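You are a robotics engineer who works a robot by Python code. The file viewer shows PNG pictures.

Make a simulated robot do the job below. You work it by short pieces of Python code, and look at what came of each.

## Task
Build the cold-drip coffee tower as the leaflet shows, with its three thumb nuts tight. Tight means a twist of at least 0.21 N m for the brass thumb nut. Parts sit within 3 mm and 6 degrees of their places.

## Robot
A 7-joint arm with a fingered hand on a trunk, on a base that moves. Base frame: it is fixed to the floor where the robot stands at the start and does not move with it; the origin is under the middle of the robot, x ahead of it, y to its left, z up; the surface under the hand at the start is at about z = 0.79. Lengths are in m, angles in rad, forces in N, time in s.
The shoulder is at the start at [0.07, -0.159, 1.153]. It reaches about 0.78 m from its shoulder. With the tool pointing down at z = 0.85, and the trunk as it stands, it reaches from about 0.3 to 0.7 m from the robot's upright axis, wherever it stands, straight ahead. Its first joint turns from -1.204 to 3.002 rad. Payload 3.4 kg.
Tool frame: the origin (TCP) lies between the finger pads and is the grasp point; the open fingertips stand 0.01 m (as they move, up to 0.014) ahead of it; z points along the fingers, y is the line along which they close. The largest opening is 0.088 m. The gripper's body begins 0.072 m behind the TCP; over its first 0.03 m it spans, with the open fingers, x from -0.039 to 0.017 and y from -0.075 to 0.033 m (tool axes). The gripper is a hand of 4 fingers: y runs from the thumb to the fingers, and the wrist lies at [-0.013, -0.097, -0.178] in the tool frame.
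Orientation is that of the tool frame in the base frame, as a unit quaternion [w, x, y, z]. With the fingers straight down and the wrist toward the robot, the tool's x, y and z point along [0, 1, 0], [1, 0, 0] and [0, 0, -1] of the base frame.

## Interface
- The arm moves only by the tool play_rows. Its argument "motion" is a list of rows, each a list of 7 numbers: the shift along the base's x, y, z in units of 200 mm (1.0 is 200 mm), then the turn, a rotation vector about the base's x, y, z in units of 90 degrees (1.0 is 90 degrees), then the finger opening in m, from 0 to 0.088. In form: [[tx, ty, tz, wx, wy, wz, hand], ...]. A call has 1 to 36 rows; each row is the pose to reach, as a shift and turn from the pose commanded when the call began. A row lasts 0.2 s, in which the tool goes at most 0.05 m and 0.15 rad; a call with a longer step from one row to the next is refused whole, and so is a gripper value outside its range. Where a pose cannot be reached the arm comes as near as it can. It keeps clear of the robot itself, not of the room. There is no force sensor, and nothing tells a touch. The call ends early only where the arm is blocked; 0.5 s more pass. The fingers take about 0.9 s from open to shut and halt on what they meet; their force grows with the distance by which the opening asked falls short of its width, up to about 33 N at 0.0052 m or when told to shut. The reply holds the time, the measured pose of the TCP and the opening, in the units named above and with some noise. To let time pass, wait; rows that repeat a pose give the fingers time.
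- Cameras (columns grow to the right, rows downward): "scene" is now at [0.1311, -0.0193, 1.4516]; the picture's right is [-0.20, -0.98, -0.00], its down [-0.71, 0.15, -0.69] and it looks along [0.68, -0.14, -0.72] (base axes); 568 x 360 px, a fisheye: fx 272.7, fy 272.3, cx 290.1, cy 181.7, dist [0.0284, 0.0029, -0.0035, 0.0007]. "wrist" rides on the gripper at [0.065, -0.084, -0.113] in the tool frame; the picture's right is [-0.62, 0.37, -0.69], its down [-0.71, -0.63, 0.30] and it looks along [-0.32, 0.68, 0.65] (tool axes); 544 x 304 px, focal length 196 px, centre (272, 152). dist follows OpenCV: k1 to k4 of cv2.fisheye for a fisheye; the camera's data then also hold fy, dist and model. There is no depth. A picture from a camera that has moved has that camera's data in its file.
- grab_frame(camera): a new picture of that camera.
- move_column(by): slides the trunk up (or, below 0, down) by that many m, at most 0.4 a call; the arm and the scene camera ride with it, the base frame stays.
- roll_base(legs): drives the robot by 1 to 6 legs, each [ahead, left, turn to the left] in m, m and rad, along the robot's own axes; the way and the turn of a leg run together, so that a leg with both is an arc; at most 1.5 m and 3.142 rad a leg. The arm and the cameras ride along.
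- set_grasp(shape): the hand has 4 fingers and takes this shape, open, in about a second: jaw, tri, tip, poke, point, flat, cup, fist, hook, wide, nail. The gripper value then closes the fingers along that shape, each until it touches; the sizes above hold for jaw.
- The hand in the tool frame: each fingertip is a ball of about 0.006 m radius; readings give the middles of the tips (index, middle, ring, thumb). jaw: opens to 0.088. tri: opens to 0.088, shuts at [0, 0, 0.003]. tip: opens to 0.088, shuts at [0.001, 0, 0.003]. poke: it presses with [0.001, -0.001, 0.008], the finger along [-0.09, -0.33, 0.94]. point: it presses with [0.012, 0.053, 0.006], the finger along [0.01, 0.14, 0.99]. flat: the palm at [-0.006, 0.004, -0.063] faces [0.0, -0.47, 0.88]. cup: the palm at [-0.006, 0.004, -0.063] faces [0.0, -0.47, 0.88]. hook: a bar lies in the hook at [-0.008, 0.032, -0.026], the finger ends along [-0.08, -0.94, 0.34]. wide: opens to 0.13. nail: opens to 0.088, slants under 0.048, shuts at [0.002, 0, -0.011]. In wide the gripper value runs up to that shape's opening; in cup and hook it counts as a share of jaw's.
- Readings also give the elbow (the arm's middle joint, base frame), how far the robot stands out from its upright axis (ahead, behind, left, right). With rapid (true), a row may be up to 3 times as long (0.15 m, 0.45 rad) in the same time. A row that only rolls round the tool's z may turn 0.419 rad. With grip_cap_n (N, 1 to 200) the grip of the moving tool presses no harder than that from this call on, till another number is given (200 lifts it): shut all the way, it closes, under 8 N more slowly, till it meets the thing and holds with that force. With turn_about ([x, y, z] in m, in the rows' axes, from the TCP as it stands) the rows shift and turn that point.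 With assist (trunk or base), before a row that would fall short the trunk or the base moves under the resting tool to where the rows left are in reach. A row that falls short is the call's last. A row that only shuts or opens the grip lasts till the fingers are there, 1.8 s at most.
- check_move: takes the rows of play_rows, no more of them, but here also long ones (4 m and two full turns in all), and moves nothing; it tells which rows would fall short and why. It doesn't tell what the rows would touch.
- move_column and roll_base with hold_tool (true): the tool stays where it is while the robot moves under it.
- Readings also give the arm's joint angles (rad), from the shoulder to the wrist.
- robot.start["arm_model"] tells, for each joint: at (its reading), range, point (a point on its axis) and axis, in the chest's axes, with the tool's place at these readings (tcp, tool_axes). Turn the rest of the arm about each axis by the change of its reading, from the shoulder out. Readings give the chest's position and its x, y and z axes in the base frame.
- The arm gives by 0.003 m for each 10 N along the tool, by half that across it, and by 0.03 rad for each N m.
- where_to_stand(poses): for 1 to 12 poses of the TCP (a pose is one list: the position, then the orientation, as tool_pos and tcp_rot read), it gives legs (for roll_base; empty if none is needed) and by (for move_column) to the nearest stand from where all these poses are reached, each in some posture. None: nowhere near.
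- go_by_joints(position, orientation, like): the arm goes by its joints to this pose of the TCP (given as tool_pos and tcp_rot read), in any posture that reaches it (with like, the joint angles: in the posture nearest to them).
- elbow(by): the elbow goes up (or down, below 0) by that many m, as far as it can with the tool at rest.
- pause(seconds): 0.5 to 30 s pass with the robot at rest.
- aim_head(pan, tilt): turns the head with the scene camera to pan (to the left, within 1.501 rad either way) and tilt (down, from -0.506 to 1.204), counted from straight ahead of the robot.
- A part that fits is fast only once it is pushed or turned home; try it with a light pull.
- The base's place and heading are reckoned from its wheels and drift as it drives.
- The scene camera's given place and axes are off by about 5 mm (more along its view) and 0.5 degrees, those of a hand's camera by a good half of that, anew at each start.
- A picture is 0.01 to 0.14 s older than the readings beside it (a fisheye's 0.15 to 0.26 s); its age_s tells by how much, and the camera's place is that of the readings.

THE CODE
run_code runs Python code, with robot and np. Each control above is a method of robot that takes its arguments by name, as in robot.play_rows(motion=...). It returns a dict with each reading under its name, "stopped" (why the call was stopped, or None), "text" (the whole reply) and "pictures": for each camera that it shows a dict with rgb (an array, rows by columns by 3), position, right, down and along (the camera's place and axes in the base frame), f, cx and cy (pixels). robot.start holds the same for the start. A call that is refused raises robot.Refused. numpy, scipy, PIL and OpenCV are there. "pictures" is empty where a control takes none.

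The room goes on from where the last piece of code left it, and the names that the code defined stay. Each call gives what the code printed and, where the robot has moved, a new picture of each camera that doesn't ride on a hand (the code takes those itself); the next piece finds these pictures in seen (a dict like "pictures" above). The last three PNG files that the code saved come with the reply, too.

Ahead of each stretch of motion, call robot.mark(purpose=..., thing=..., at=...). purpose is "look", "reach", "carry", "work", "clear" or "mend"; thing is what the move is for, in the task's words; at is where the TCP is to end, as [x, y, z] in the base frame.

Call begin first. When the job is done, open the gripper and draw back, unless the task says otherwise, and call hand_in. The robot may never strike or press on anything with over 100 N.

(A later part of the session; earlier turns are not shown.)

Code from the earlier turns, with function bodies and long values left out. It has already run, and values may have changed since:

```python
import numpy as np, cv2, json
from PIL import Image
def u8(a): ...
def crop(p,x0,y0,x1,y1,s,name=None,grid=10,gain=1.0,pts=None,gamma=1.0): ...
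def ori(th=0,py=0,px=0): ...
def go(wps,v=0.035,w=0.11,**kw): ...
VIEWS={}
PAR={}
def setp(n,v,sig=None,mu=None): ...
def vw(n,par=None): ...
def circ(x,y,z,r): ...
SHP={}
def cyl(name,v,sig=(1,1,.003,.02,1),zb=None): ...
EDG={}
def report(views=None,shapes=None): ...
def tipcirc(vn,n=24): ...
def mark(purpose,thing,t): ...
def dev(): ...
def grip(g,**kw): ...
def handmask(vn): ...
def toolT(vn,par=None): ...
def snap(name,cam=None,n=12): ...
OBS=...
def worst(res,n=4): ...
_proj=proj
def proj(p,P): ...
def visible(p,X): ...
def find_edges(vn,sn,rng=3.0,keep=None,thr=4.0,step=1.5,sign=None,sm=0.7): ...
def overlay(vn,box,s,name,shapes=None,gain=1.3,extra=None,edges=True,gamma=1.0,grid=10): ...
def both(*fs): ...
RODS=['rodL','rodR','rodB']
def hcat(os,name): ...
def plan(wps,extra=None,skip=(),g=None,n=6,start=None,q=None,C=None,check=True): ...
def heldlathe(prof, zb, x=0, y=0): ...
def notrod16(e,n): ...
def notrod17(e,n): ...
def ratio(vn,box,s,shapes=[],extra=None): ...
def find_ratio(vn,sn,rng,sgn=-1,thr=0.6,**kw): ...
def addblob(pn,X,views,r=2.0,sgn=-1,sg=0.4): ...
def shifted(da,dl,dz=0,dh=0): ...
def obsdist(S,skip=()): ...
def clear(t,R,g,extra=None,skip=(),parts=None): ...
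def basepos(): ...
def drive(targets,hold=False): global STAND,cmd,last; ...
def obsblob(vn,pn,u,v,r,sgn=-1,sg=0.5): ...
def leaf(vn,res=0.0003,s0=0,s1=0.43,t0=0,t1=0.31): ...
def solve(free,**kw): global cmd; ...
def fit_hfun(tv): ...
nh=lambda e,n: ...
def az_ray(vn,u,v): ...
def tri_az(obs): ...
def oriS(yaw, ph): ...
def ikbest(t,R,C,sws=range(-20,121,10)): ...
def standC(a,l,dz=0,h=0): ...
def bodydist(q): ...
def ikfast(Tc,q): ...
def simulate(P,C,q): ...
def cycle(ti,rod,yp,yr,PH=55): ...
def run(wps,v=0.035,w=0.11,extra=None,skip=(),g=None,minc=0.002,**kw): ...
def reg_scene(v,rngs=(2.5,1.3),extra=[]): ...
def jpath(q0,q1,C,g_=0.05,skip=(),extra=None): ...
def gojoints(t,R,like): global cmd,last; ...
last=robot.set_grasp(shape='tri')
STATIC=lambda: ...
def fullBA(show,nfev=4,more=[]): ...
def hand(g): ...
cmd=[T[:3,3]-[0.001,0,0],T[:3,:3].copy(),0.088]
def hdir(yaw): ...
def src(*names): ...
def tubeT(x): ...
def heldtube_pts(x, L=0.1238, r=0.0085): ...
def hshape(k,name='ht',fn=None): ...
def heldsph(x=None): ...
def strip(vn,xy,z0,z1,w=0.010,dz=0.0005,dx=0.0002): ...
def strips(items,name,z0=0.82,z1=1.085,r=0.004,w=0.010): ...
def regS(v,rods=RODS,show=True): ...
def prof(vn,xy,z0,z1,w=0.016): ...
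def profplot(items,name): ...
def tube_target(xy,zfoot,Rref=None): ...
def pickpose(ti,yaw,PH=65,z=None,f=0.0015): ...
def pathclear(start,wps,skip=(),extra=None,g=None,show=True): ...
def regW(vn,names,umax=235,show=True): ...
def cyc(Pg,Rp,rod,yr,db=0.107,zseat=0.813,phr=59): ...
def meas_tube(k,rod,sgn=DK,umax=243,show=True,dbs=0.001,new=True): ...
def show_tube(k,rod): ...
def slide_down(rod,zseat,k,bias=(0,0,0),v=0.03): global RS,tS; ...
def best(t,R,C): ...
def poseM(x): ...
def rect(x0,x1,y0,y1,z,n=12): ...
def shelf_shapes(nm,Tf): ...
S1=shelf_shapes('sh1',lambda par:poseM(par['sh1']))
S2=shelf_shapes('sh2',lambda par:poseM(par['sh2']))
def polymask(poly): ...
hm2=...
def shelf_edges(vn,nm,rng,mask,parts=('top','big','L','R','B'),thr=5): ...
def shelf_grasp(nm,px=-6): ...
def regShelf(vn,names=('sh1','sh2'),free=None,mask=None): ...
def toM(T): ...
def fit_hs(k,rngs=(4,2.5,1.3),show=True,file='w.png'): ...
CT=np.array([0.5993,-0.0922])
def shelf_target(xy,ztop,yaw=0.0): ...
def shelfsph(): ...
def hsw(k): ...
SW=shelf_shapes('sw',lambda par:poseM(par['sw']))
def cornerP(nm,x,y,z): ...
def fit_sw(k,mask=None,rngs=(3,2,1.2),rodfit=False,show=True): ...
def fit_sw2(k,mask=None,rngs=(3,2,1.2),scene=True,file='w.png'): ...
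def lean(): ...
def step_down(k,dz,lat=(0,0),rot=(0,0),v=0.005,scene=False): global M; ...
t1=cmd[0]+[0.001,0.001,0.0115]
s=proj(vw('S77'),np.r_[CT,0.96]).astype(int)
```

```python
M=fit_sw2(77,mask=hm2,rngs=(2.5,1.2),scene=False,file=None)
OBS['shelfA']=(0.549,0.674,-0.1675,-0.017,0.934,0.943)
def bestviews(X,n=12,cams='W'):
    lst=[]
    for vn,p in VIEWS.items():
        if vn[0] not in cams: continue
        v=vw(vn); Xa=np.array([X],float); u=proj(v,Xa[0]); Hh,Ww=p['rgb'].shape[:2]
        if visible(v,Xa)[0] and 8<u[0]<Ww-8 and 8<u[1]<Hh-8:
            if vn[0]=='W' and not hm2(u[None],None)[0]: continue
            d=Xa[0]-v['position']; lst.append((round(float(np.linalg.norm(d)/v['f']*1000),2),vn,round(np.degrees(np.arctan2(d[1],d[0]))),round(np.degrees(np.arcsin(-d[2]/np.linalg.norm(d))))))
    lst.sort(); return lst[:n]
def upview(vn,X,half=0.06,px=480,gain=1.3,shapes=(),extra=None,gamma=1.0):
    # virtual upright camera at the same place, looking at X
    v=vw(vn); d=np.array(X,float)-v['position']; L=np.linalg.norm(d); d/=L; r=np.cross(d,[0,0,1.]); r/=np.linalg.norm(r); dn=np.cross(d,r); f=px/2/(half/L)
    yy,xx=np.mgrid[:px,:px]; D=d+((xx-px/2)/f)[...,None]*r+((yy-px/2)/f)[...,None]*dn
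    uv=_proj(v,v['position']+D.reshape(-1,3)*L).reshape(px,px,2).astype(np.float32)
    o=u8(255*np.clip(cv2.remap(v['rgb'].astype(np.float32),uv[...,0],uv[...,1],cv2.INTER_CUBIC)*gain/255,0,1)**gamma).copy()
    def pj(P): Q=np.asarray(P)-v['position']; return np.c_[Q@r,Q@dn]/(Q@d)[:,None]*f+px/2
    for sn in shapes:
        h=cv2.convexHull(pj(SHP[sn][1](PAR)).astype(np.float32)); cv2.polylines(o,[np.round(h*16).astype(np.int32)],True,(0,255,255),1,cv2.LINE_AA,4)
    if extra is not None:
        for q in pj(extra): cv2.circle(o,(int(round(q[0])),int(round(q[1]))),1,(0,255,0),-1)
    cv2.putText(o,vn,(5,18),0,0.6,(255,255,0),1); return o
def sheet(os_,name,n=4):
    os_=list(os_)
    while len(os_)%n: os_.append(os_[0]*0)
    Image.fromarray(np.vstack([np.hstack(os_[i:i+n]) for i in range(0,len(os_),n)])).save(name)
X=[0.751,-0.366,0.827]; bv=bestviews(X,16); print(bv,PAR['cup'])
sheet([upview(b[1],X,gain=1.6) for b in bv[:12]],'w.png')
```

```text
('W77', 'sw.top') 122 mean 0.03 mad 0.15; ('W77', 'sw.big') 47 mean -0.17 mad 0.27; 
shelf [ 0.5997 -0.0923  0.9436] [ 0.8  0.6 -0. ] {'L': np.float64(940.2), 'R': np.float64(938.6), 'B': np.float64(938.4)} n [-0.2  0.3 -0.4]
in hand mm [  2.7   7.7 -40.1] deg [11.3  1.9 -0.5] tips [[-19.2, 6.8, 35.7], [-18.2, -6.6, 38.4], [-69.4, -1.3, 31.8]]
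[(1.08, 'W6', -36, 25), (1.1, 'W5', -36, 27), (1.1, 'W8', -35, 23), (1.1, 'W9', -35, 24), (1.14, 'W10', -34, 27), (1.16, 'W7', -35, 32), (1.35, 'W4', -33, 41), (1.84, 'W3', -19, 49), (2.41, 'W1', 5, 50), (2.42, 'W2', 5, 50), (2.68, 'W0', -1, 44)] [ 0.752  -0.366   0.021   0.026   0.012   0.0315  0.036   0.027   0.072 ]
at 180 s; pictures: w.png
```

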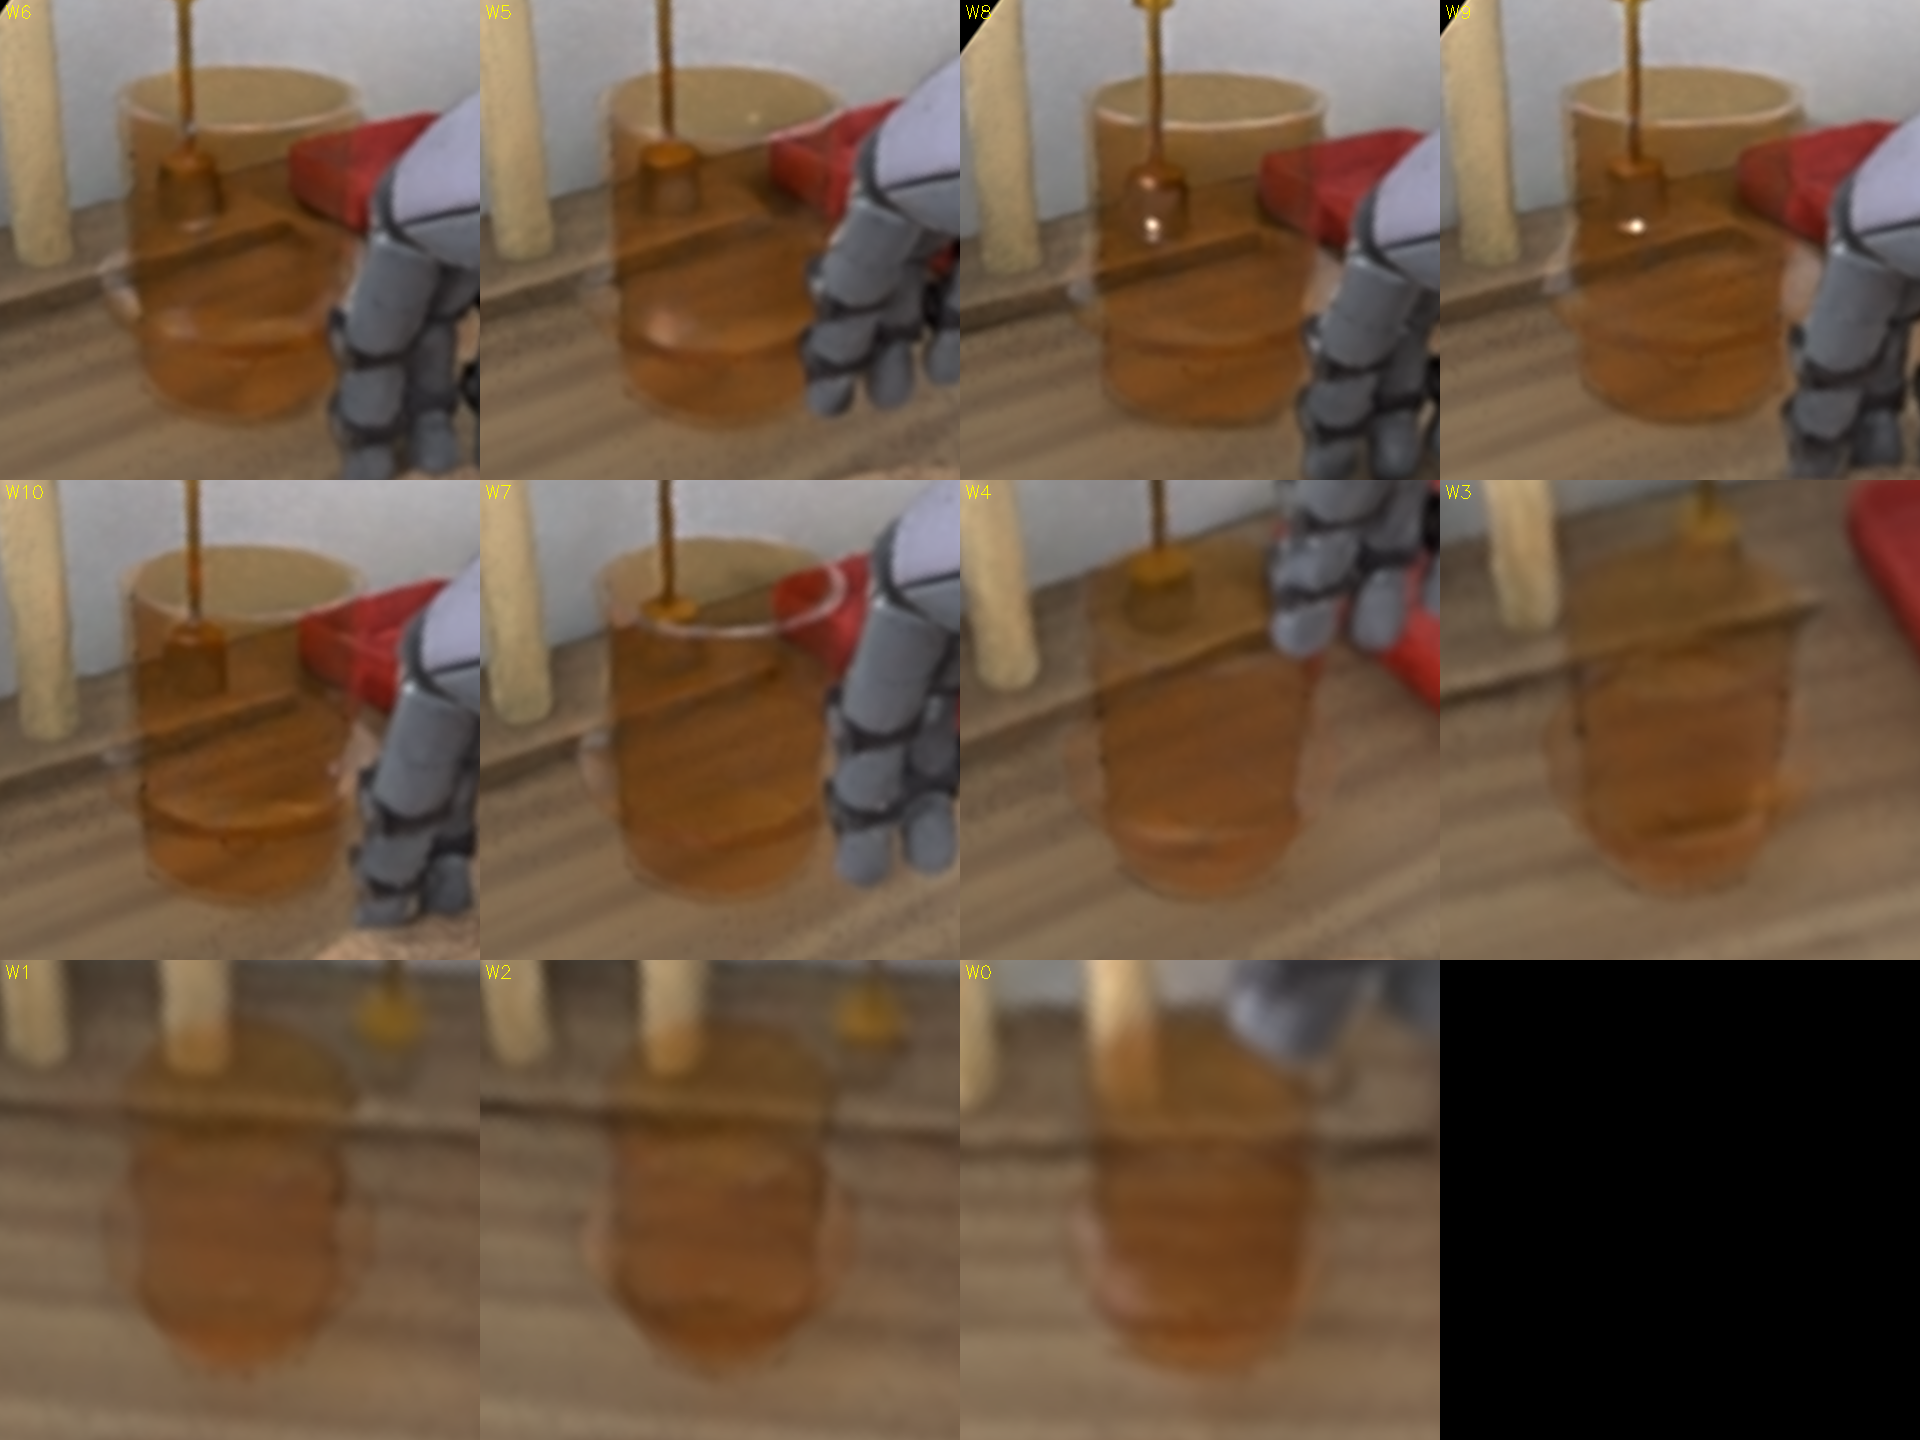

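```python
cyl('cupb',[0.751,-0.366,0.7902,0.863,0.028],sig=(.005,.005,.0003,.005,.003))
CV=['W1','W2','W4','W5','W6','W7','W8','W9','W10','W3']
snap('S77b',cam='scene')
def flangemask(vn):
    v=vw(vn); X=np.concatenate([circ(*PAR['cupb'][:2],0.7902+z,0.034) for z in(0.021,0.027)]); h=cv2.convexHull(_proj(v,X).astype(np.float32))
    return lambda e,n: np.array([cv2.pointPolygonTest(h,(float(x),float(y)),True)<-1 for x,y in e],bool)
for rng in (2.5,1.5):
    for v in CV: find_ratio(v,'cupb',rng,sgn=1,thr=1.5,keep=both(handmask(v),flangemask(v)))
    solve(['cupb'],views=CV,shapes=['cupb'],show=rng<2)
report(views=CV,shapes=['cupb'])
setp('cupf',[0.034,0.023,0.027]); SHP['cupf']=(['cupf'],lambda par:np.r_[circ(*par['cupb'][:2],0.7902+par['cupf'][1],par['cupf'][0]),circ(*par['cupb'][:2],0.7902+par['cupf'][2],par['cupf'][0])])
sheet([upview(v,X,gain=1.6,shapes=['cupb','cupf'],extra=circ(*PAR['cupb'][:2],PAR['cupb'][3],PAR['cupb'][4])[::3]) for v in ['W6','W8','W9','W10','W7','W4','W2','S77b']],'w.png')
```

```text
cupb [ 0.7506 -0.366   0.7904  0.8639  0.027 ] sd [0.2 0.1 0.2 0.1 0.1]
cost 361 n 774
('W1', 'cupb') 43 mean -0.06 mad 0.19; ('W2', 'cupb') 42 mean -0.04 mad 0.19; ('W4', 'cupb') 53 mean -0.20 mad 0.53; ('W5', 'cupb') 89 mean -0.28 mad 0.53; ('W6', 'cupb') 98 mean 0.18 mad 0.37; ('W7', 'cupb') 91 mean -0.08 mad 0.48; ('W8', 'cupb') 107 mean 0.14 mad 0.51; ('W9', 'cupb') 100 mean 0.24 mad 0.43; ('W10', 'cupb') 89 mean -0.02 mad 0.17; ('W3', 'cupb') 57 mean -0.05 mad 0.35;
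at 180 s; pictures: w.png
```

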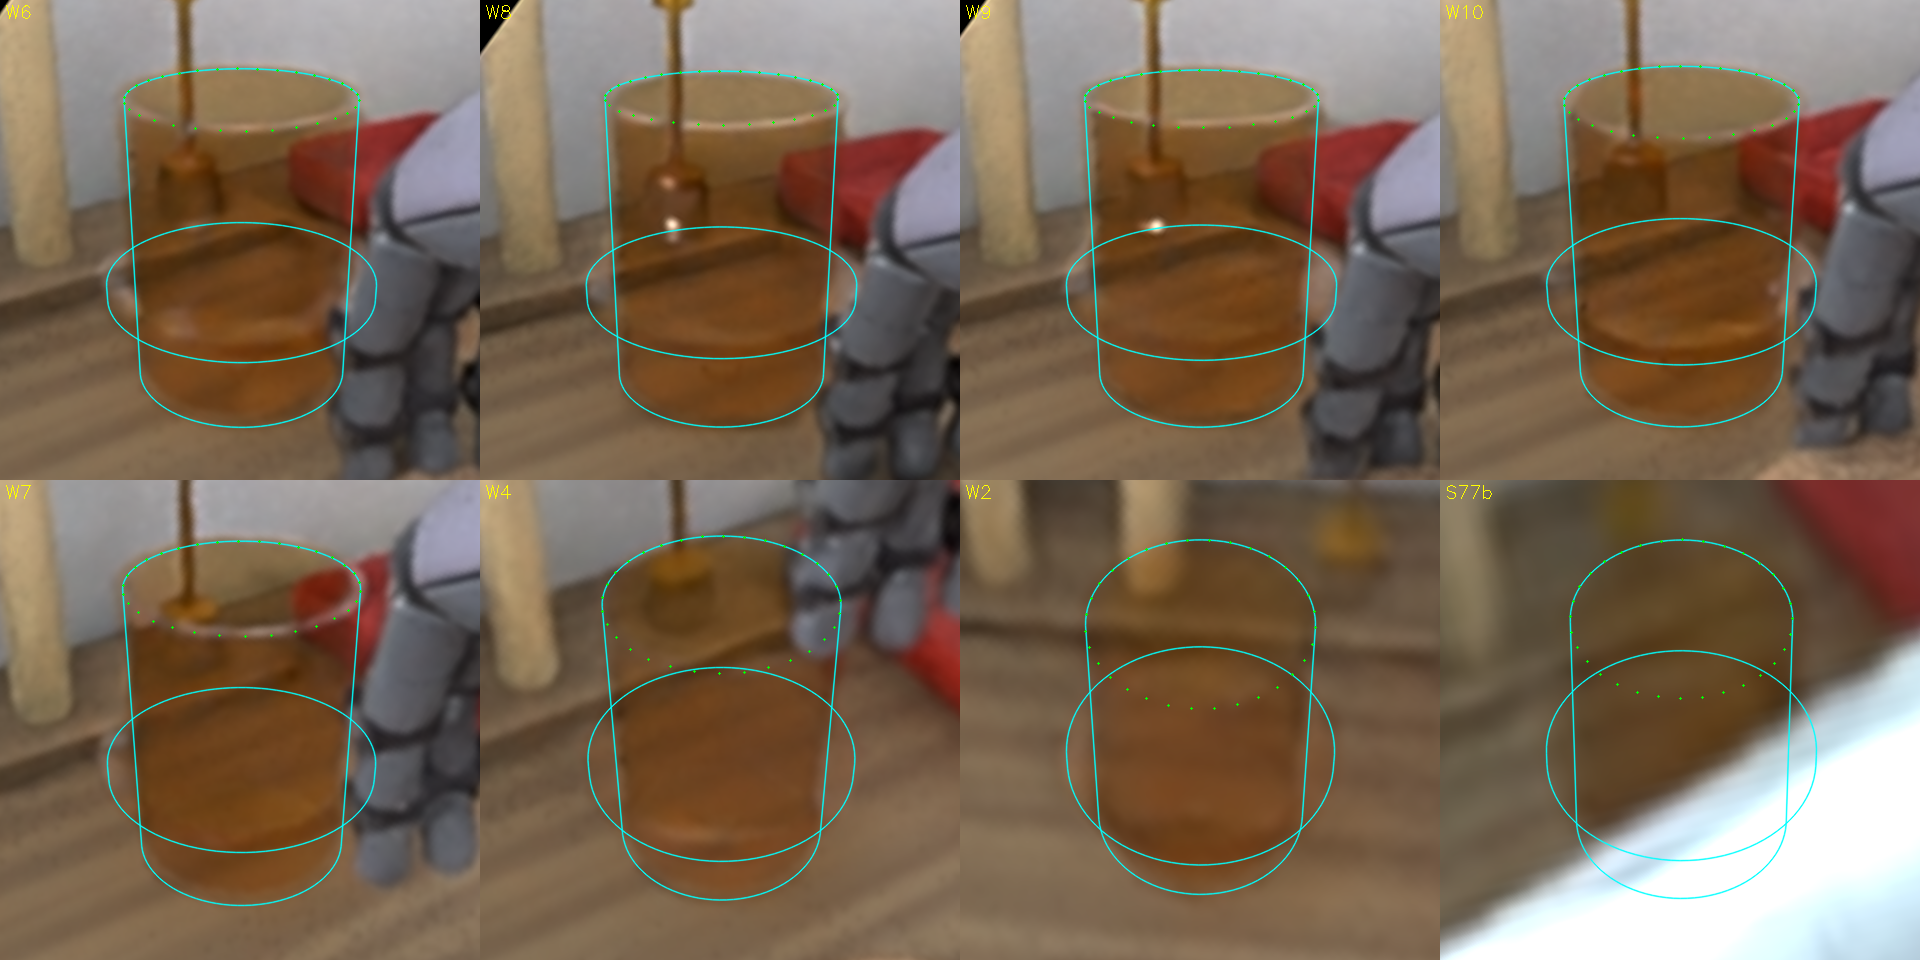

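```python
OBS['cup']=(0.7506,-0.366,0.028,0.864); CT=np.array([0.5992,-0.0922])
for yaw in(-35,-30,-25,-20,-15,0,15,25):
    res={}
    for z in(0.98,1.0,1.03,1.06):
        for k,v in clear(np.r_[CT,z],ori(yaw),0.068).items(): res[k]=min(res.get(k,9),v)
    print(yaw,worst(res,4))
Rc=ori(-25); Pc=np.array([0.7506,-0.366,0.8545])
wps=[(np.array([0.553,-0.092,1.03]),ori(-2,0,-6),0.04),(np.array([0.555,-0.125,1.105]),ori(-10,0,-3),0.05),(np.array([0.65,-0.27,1.05]),ori(-22),0.065),(Pc+[-0.006,0.004,0.06],Rc,0.072),(Pc+[0,0,0.025],Rc,0.072)]
pathclear(cmd,wps); q=plan(wps+[(Pc,Rc,0.072)],n=8)
```

```text
-35 [('palm/rodL', 14.4), ('fing/rodB', 15.5), ('wrist/rodL', 16.3), ('palm/rodR', 22.3)]
-30 [('fing/rodB', 11.6), ('palm/rodL', 17.2), ('wrist/rodL', 20.3), ('palm/rodR', 22.3)]
-25 [('fing/rodB', 8.0), ('palm/rodL', 20.2), ('palm/rodR', 21.8), ('wrist/rodL', 24.3)]
-20 [('fing/rodB', 4.9), ('palm/rodR', 20.8), ('palm/rodL', 23.4), ('palm/rodB', 24.4)]
-15 [('fing/rodB', 2.5), ('palm/rodR', 19.3), ('palm/rodB', 24.0), ('palm/rodL', 26.6)]
0 [('fing/rodB', 3.5), ('palm/rodR', 12.8), ('wrist/rodR', 23.0), ('palm/rodB', 23.8)]
15 [('fing/rodB', 2.5), ('palm/rodR', 5.6), ('wrist/rodR', 11.3), ('palm/rodB', 21.9)]
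25 [('palm/rodR', 1.7), ('wrist/rodR', 4.4), ('fing/rodB', 8.0), ('palm/rodB', 18.2)]
[('palm/rodL', 29), ('palm/rodR', 22), ('fing/rodR', 25), ('fing/rodR', 25), ('fing/rodR', 30), ('fing/rodR', 31), ('fing/rodR', 28), ('thumb/rodR', 31), ('thumb/rodR', 23), ('thumb/rodR', 28), ('thumb/rodR', 42), ('thumb/rodR', 60), ('thumb/rodR', 80), ('cam/rodR', 83), ('cam/rodR', 79), ('cam/rodR', 79), ('cam/rodR', 84), ('cam/rodR', 92), ('fing/tube5', 99), ('fing/tube5', 78), ('fing/tube5', 59), ('fing/tube5', 43), ('fing/cup', 26)]
[('thumb/cup', 4.2), ('fing/cup', 8.5), ('palm/rodR', 22.0), ('thumb/rodR', 23.2), ('fing/rodR', 24.3), ('fing/valve', 26.3), ('palm/rodL', 28.3), ('fing/rodL', 29.7)] | margin [0.85 1.04 1.33 0.23 1.43 0.62 0.61] | q [ 1.38  0.63  1.16  0.66  1.43  0.58 -2.39] sw 64 | every row is in reach
at 180 s; pictures: scene
```

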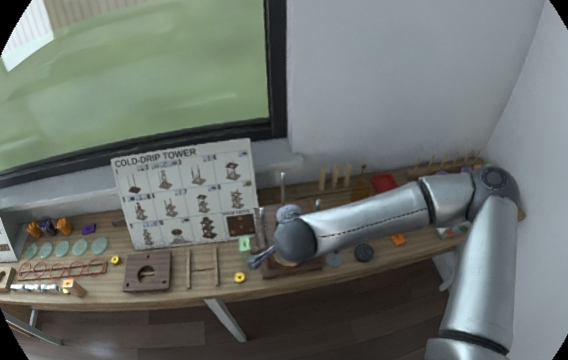

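```python
Rc=ori(-30); wps=[(np.array([0.553,-0.092,1.03]),ori(-2,0,-6),0.04),(np.array([0.555,-0.125,1.105]),ori(-10,0,-3),0.05),(np.array([0.65,-0.27,1.05]),ori(-24),0.065),(Pc+[-0.006,0.004,0.07],Rc,0.074),(Pc+[0,0,0.028],Rc,0.074)]
mark('reach','amber cup',Pc); run(wps,v=0.04)
snap('W78'); snap('S78')
overlay('W78',(100,40,420,304),5,'w.png',shapes=['cupb','cupf','tube3','tube4','tube5'],gain=1.4,extra=np.r_[tipcirc('W78'),circ(*PAR['cupb'][:2],PAR['cupb'][3],PAR['cupb'][4])]);
```

```text
[('thumb/cup', 15.3), ('fing/cup', 16.0), ('palm/rodR', 22.0), ('thumb/rodR', 23.0), ('fing/rodR', 24.4), ('palm/rodL', 28.3)] | margin [0.85 1.07 1.33 0.23 1.53 0.62 0.79] | q [ 1.46  0.67  1.13  0.77  1.33  0.67 -2.21] sw 65 | 
t 184.6 pos [ 0.748  -0.3664  0.8838] err mm [-2.6 -0.4  1.3] mrad [-3.  3. -2.] open 0.0734 stopped None
  actual [ 0.7487 -0.3664  0.8833] dev mm [-1.9 -0.4  0.8] mrad [-1.7  2.8 -0.9]
at 185 s; pictures: scene, w.png
```

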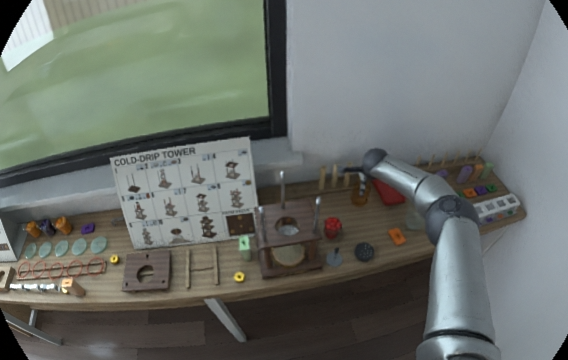

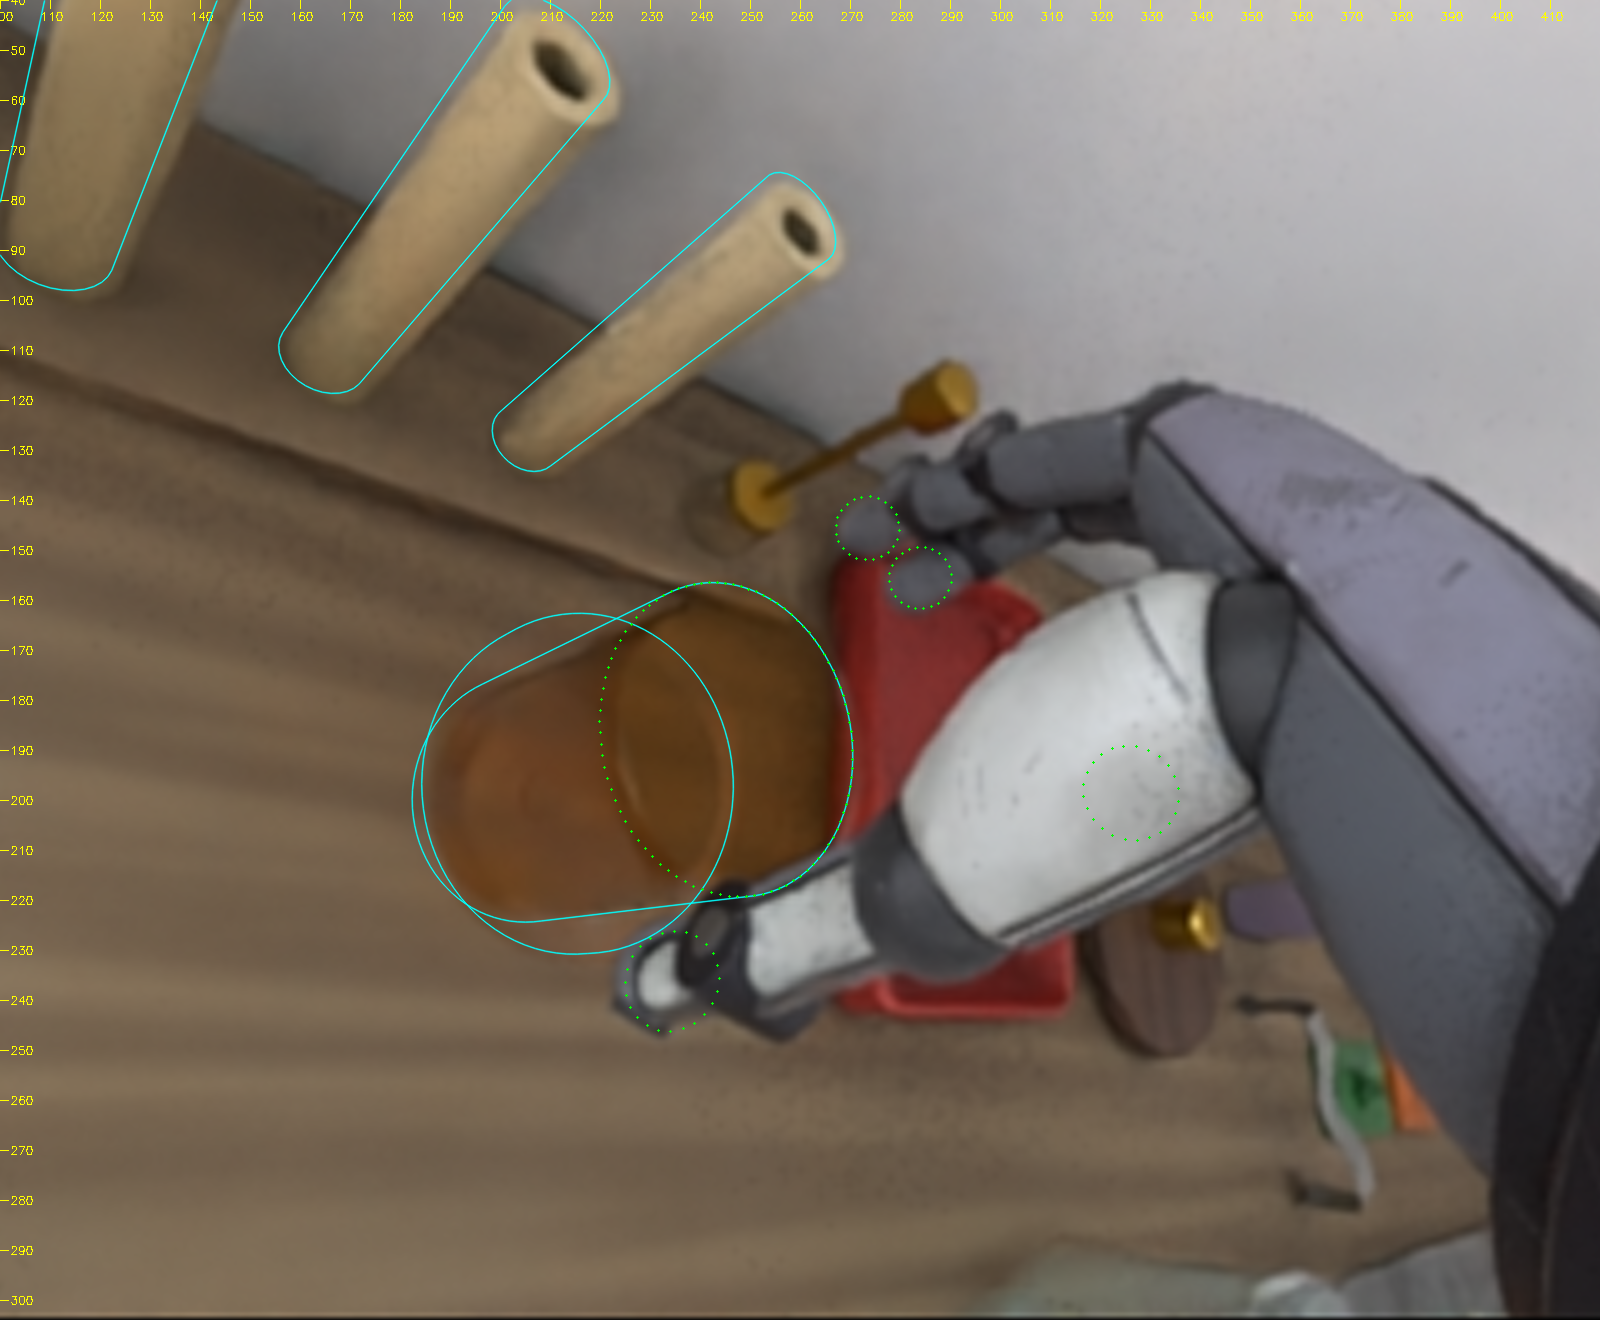

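```python
LTS=['tube3','tube4','tube5']
print([PAR[n].round(4) for n in LTS],[(k,len(v[0])) for k,v in EDG.items() if k[1] in LTS])
for k in list(EDG):
    if k[1] in LTS: del EDG[k]
def cand(n,vs):
    out=[]
    for v in vs:
        X=SHP[n][1](PAR); p=vw(v); u=_proj(p,X); m=visible(p,X)&(u[:,0]>0)&(u[:,0]<544)&(u[:,1]>0)&(u[:,1]<304)
        if m.mean()>0.3: out.append(v)
    return out
LV=['W3','W4','W5','W7','W10','W30','W31','W32','W34','W36','W41','W78']
PAR['n_W78'][:]=0
for it,rng in enumerate((3.5,2,1.2)):
    for n in LTS:
        for v in cand(n,LV): find_edges(v,n,rng if v=='W78' else min(rng,2),thr=8,keep=handmask(v) if v in('W3','W4','W5','W7','W10','W30','W78') else hm2,step=2.5)
    find_ratio('W78','cupb',rng,sgn=1,thr=1.5,keep=both(handmask('W78'),flangemask('W78')))
    for k in list(EDG):
        if not len(EDG[k][0]): del EDG[k]
    solve(LTS+['cupb','n_W78','st5','n_W59','n_W60'],views=LV+CV+['W59','W60'],shapes=LTS+['cupb']+S1+S2,show=it==2)
report(shapes=LTS); print(PAR['n_W78']*1000,toolT('W78')[:3,3],cmd[0])
overlay('W78',(100,40,420,304),5,'w.png',shapes=['cupb','cupf','tube3','tube4','tube5'],gain=1.4,extra=np.r_[tipcirc('W78'),circ(*PAR['cupb'][:2],PAR['cupb'][3],PAR['cupb'][4])]);
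```

```text
[array([ 0.8316, -0.2551,  0.7968,  0.8975,  0.0085]), array([ 0.8316, -0.301 ,  0.7968,  0.8975,  0.0085]), array([ 0.8316, -0.3469,  0.7968,  0.8975,  0.0085])] []
tube3 [ 0.8313 -0.2554  0.7977  0.8976  0.0089] sd [0.1 0.  0.2 0.1 0. ]
tube4 [ 0.8311 -0.3012  0.7977  0.8977  0.0088] sd [0.1 0.  0.2 0.1 0. ]
tube5 [ 0.8304 -0.3469  0.7981  0.8974  0.0087] sd [0.4 0.2 0.3 0.3 0. ]
cupb [ 0.7511 -0.366   0.79    0.8639  0.0268] sd [0.1 0.1 0.2 0.1 0.1]
st5 [-0.0055 -0.0022 -0.0011] sd [0.3 0.3 0.7]
cost 1117 n 3269
('W3', 'tube3') 43 mean -0.06 mad 0.32; ('W4', 'tube3') 51 mean 0.08 mad 0.20; ('W7', 'tube3') 8 mean -0.56 mad 0.56; ('W31', 'tube3') 63 mean 0.04 mad 0.17; ('W32', 'tube3') 118 mean 0.04 mad 0.21; ('W34', 'tube3') 133 mean 0.04 mad 0.35; ('W36', 'tube3') 133 mean -0.10 mad 0.29; ('W41', 'tube3') 109 mean -0.03 mad 0.28; ('W78', 'tube3') 80 mean 0.04 mad 0.17; ('W3', 'tube4') 41 mean -0.07 mad 0.19; ('W4', 'tube4') 58 mean -0.09 mad 0.29; ('W5', 'tube4') 31 mean 0.30 mad 0.32; ('W7', 'tube4') 43 mean -0.09 mad 0.43; ('W10', 'tube4') 25 mean -0.20 mad 0.32; ('W31', 'tube4') 104 mean 0.03 mad 0.22; ('W32', 'tube4') 128 mean 0.14 mad 0.25; ('W34', 'tube4') 121 mean 0.39 mad 0.39; ('W36', 'tube4') 28 mean -0.61 mad 0.61; ('W78', 'tube4') 81 mean -0.07 mad 0.27; ('W3', 'tube5') 33 mean -0.07 mad 0.20; ('W4', 'tube5') 55 mean -0.09 mad 0.16; ('W5', 'tube5') 61 mean 0.11 mad 0.26; ('W7', 'tube5') 66 mean -0.01 mad 0.22; ('W10', 'tube5') 59 mean 0.28 mad 0.36; ('W78', 'tube5') 65 mean -0.09 mad 0.35; 
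[ 0.63793662 -0.14864267 -1.42235094  0.2968362   0.02624683 -1.05347287] [ 0.74837541 -0.36482192  0.88471456] [ 0.75065495 -0.36487248  0.8825    ]
at 185 s; pictures: w.png
```

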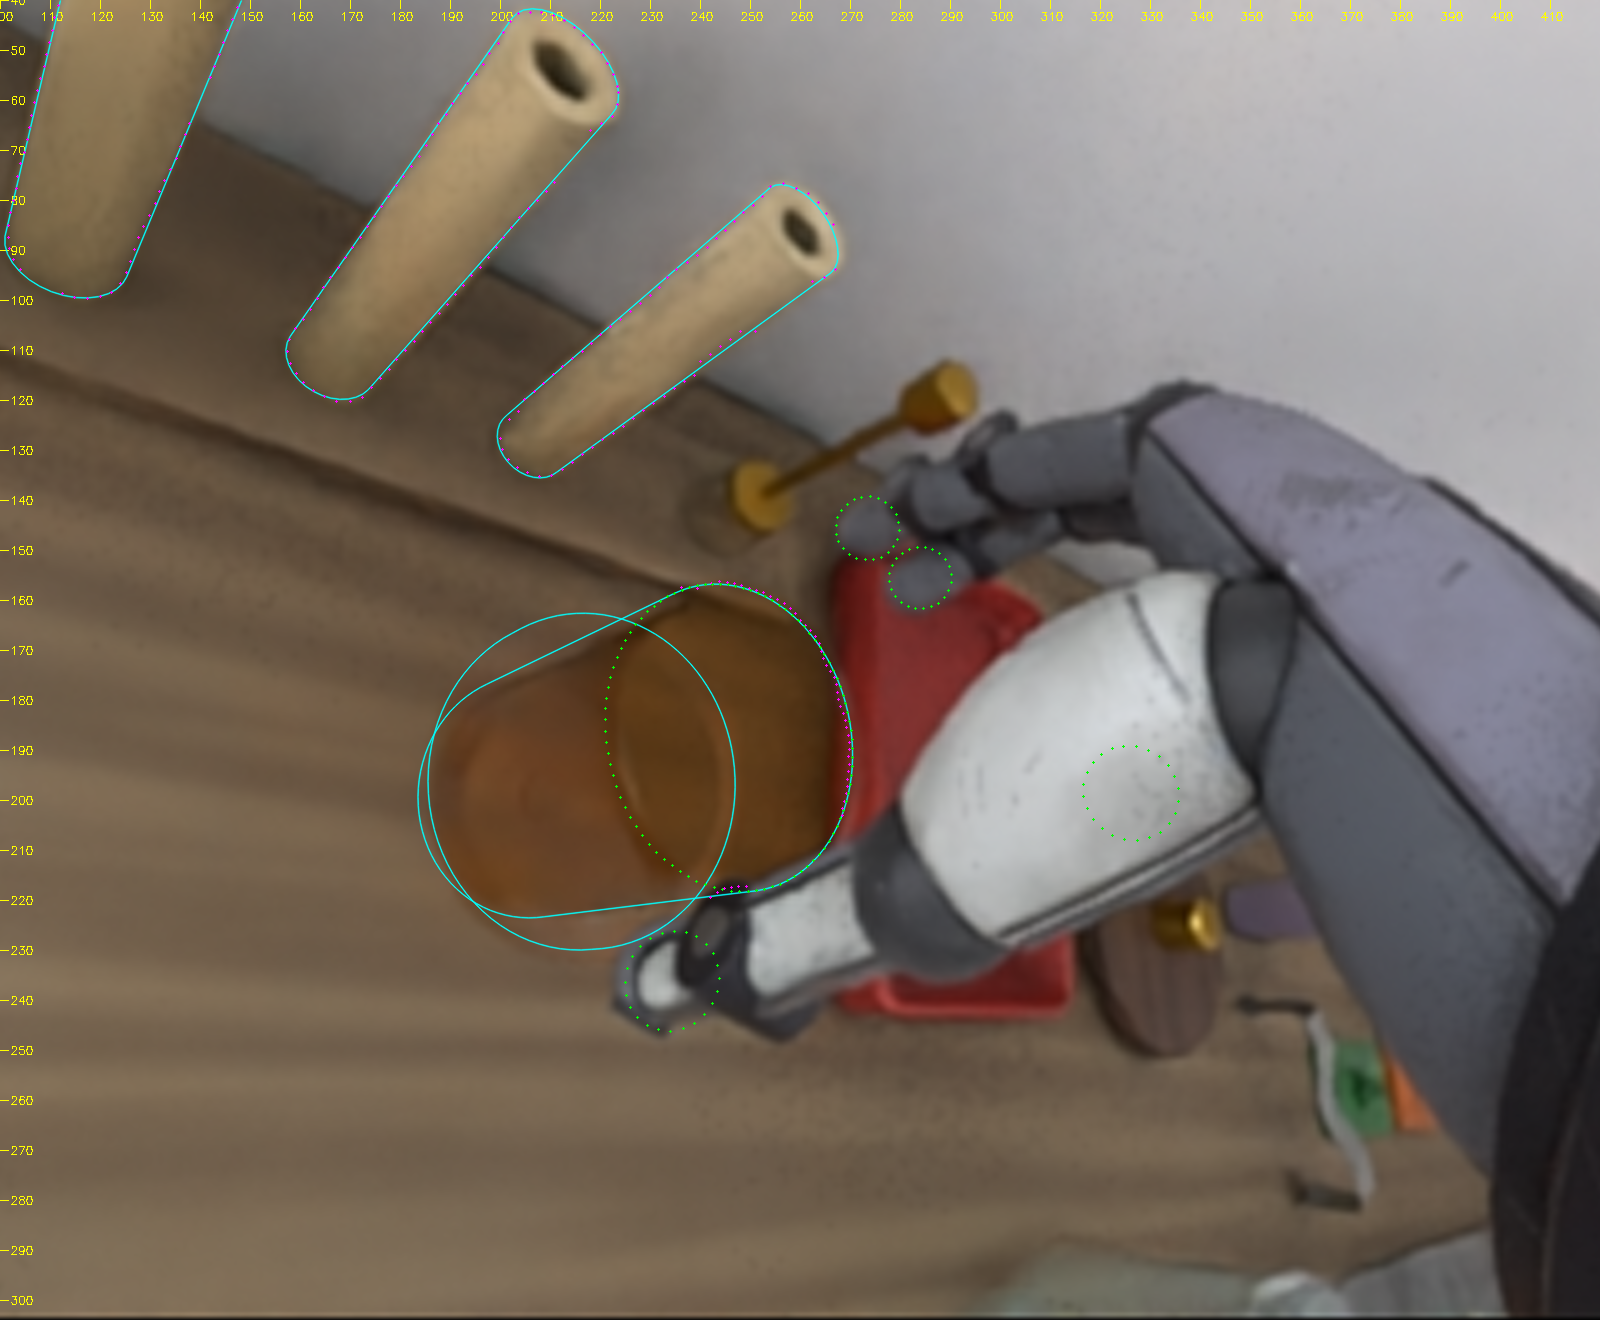

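```python
t=np.array([0.7525,-0.366,0.853])
go([(t,Rc,0.068)],v=0.014); dev(); grip(0.0,grip_cap_n=10); T=dev(); print(last['fingertips'])
snap('W79')
overlay('W79',(100,40,420,304),5,'w.png',shapes=['cupb','cupf','tube3','tube4','tube5'],gain=1.4,extra=np.r_[tipcirc('W79'),circ(*PAR['cupb'][:2],PAR['cupb'][3],PAR['cupb'][4])]);
```

```text
t 185.8 pos [ 0.7523 -0.3667  0.855 ] err mm [-0.2 -0.7  2. ] mrad [-3.  3. -1.] open 0.0708 stopped None
  actual [ 0.7517 -0.3667  0.8536] dev mm [-0.8 -0.7  0.6] mrad [-1.7  2.8 -0.4]
t 187.2 pos [ 0.7524 -0.3669  0.8551] err mm [-0.1 -0.9  2.1] mrad [-3.  3. -1.] open 0.0566 stopped None
  actual [ 0.7519 -0.3668  0.8539] dev mm [-0.6 -0.8  0.9] mrad [-1.7  2.2 -0.7]
[[0.0069, 0.0291, 0.0035], [-0.0069, 0.0298, 0.0031], [-0.0214, -0.0063, -0.0465], [0.0008, -0.037, 0.003]]
at 187 s; pictures: scene, w.png
```

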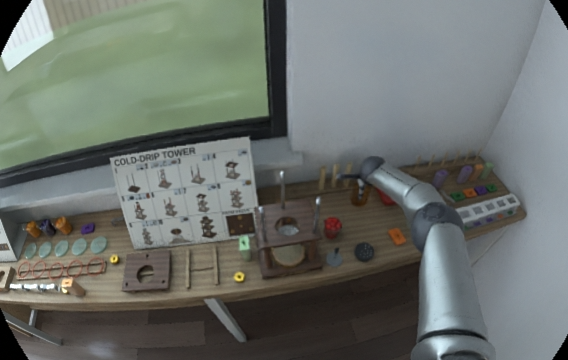

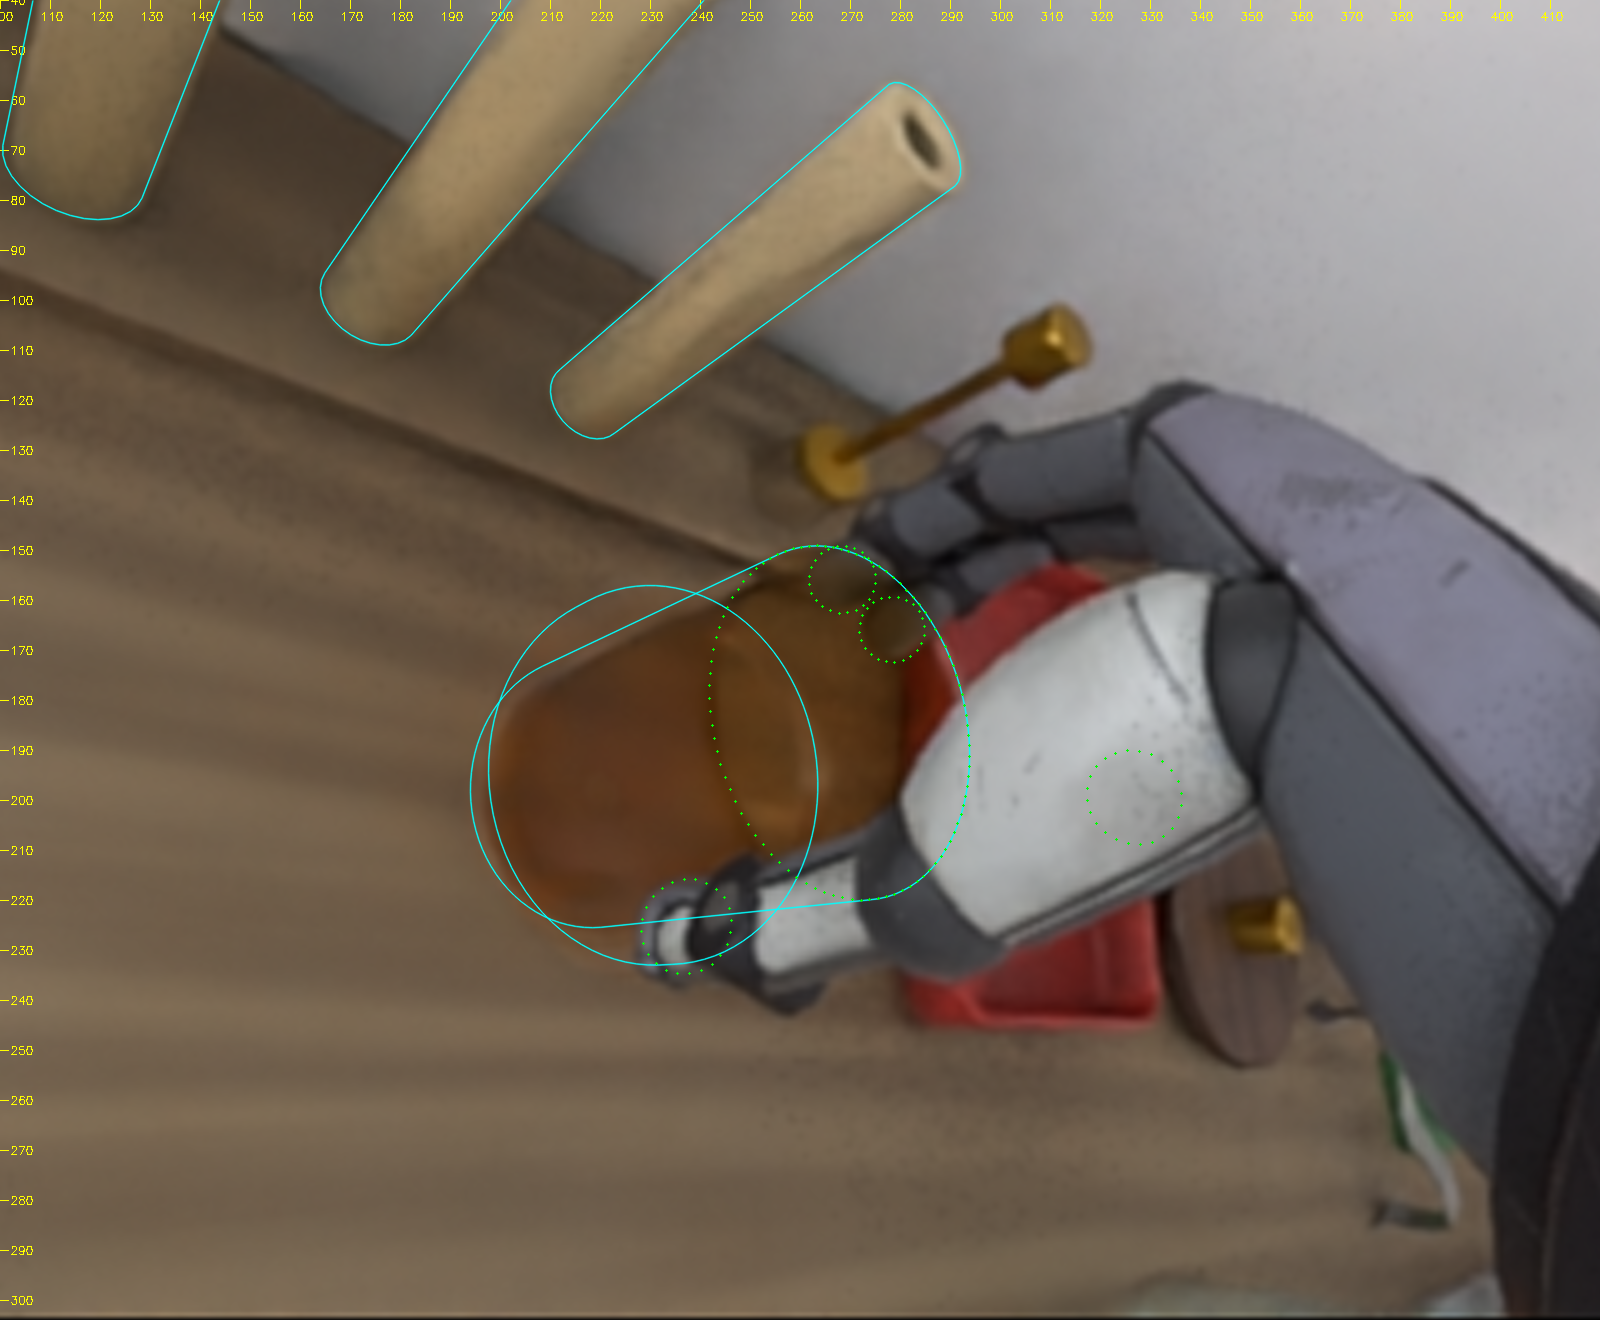

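```python
print(cmd[0],cmd[2]); print({k:np.round(v,4) if not isinstance(v,(dict,)) else v for k,v in OBS.items() if k in('cup','shelfA','rodL','rodR','rodB')})
print(list(OBS.keys()))
print([k for k in SHP])
print(PAR['cup'], PAR.get('flange'))
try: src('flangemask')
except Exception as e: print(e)
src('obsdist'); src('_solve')
a=crop(vw('W79'),0,0,544,304,2,gain=1.2,grid=0) if False else cv2.resize(u8(VIEWS['W79']['rgb']),None,fx=2.5,fy=2.5,interpolation=cv2.INTER_CUBIC)
Image.fromarray(a).save('a.png')
b=cv2.resize(u8(VIEWS['S78']['rgb']),None,fx=2.5,fy=2.5,interpolation=cv2.INTER_CUBIC)
Image.fromarray(b).save('b.png')
```

```text
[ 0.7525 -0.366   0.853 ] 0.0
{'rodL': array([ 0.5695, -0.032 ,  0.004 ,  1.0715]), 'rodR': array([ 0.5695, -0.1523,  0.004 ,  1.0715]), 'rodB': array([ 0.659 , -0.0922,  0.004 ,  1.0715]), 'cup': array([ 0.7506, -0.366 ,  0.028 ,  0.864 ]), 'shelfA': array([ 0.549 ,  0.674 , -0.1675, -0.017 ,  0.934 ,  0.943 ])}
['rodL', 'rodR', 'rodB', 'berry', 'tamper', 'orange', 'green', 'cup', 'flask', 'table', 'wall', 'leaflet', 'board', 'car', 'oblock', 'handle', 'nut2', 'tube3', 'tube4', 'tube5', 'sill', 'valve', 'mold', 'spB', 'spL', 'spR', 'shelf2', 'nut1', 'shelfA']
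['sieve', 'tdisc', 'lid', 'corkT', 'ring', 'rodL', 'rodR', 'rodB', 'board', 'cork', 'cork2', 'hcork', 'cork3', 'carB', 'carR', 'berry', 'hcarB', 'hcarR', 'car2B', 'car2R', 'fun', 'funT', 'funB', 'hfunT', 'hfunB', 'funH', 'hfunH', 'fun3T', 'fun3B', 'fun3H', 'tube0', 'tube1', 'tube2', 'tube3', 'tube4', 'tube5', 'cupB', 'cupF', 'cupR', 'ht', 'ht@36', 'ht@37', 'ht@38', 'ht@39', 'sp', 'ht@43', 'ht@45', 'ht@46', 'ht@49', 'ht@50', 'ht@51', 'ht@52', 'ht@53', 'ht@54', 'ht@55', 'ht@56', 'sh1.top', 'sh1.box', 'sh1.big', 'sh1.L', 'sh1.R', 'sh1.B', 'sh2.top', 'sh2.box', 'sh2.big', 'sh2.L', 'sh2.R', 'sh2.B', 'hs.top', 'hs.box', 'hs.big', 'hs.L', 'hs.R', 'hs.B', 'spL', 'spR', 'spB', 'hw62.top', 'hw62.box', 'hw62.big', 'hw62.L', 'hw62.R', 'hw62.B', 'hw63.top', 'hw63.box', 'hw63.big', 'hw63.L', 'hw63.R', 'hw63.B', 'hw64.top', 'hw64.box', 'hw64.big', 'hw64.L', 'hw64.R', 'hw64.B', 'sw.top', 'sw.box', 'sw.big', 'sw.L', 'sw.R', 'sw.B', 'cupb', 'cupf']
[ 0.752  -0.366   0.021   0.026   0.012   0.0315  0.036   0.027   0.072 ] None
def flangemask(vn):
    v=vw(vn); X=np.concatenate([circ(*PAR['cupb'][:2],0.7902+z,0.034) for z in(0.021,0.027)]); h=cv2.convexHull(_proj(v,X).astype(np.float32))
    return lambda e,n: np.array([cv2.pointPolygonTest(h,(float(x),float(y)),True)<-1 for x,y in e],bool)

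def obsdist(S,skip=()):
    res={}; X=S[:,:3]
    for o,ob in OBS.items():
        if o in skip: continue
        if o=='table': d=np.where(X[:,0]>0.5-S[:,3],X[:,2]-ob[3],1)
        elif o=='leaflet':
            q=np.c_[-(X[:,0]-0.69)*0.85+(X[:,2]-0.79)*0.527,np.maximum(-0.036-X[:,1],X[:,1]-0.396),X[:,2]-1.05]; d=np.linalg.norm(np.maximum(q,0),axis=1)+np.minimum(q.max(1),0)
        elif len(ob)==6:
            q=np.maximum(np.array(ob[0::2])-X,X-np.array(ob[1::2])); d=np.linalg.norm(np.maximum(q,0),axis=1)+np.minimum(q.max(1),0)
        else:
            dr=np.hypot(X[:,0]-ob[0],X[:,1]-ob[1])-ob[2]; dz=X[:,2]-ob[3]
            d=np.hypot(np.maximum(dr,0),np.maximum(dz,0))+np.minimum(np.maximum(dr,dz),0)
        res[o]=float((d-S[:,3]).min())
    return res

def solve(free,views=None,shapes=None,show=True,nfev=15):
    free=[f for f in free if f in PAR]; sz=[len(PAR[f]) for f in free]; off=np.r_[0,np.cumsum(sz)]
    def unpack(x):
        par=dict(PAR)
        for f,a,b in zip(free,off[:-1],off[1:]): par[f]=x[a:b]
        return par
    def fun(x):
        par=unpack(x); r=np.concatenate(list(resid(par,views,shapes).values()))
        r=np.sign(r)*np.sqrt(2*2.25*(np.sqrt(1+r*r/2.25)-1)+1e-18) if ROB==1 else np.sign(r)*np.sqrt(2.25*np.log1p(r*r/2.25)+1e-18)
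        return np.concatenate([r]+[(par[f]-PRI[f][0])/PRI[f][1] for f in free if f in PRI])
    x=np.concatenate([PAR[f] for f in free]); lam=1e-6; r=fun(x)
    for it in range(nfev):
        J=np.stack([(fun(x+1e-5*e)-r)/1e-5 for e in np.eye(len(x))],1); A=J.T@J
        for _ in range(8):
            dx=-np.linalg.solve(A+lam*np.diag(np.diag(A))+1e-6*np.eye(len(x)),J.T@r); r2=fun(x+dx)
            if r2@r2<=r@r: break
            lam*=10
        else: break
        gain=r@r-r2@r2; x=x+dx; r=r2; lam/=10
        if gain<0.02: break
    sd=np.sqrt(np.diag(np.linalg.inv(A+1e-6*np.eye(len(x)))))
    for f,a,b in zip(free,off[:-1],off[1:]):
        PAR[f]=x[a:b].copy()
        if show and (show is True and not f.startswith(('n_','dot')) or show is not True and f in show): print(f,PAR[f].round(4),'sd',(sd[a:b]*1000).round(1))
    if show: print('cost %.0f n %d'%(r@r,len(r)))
at 187 s; pictures: a.png, b.png
```

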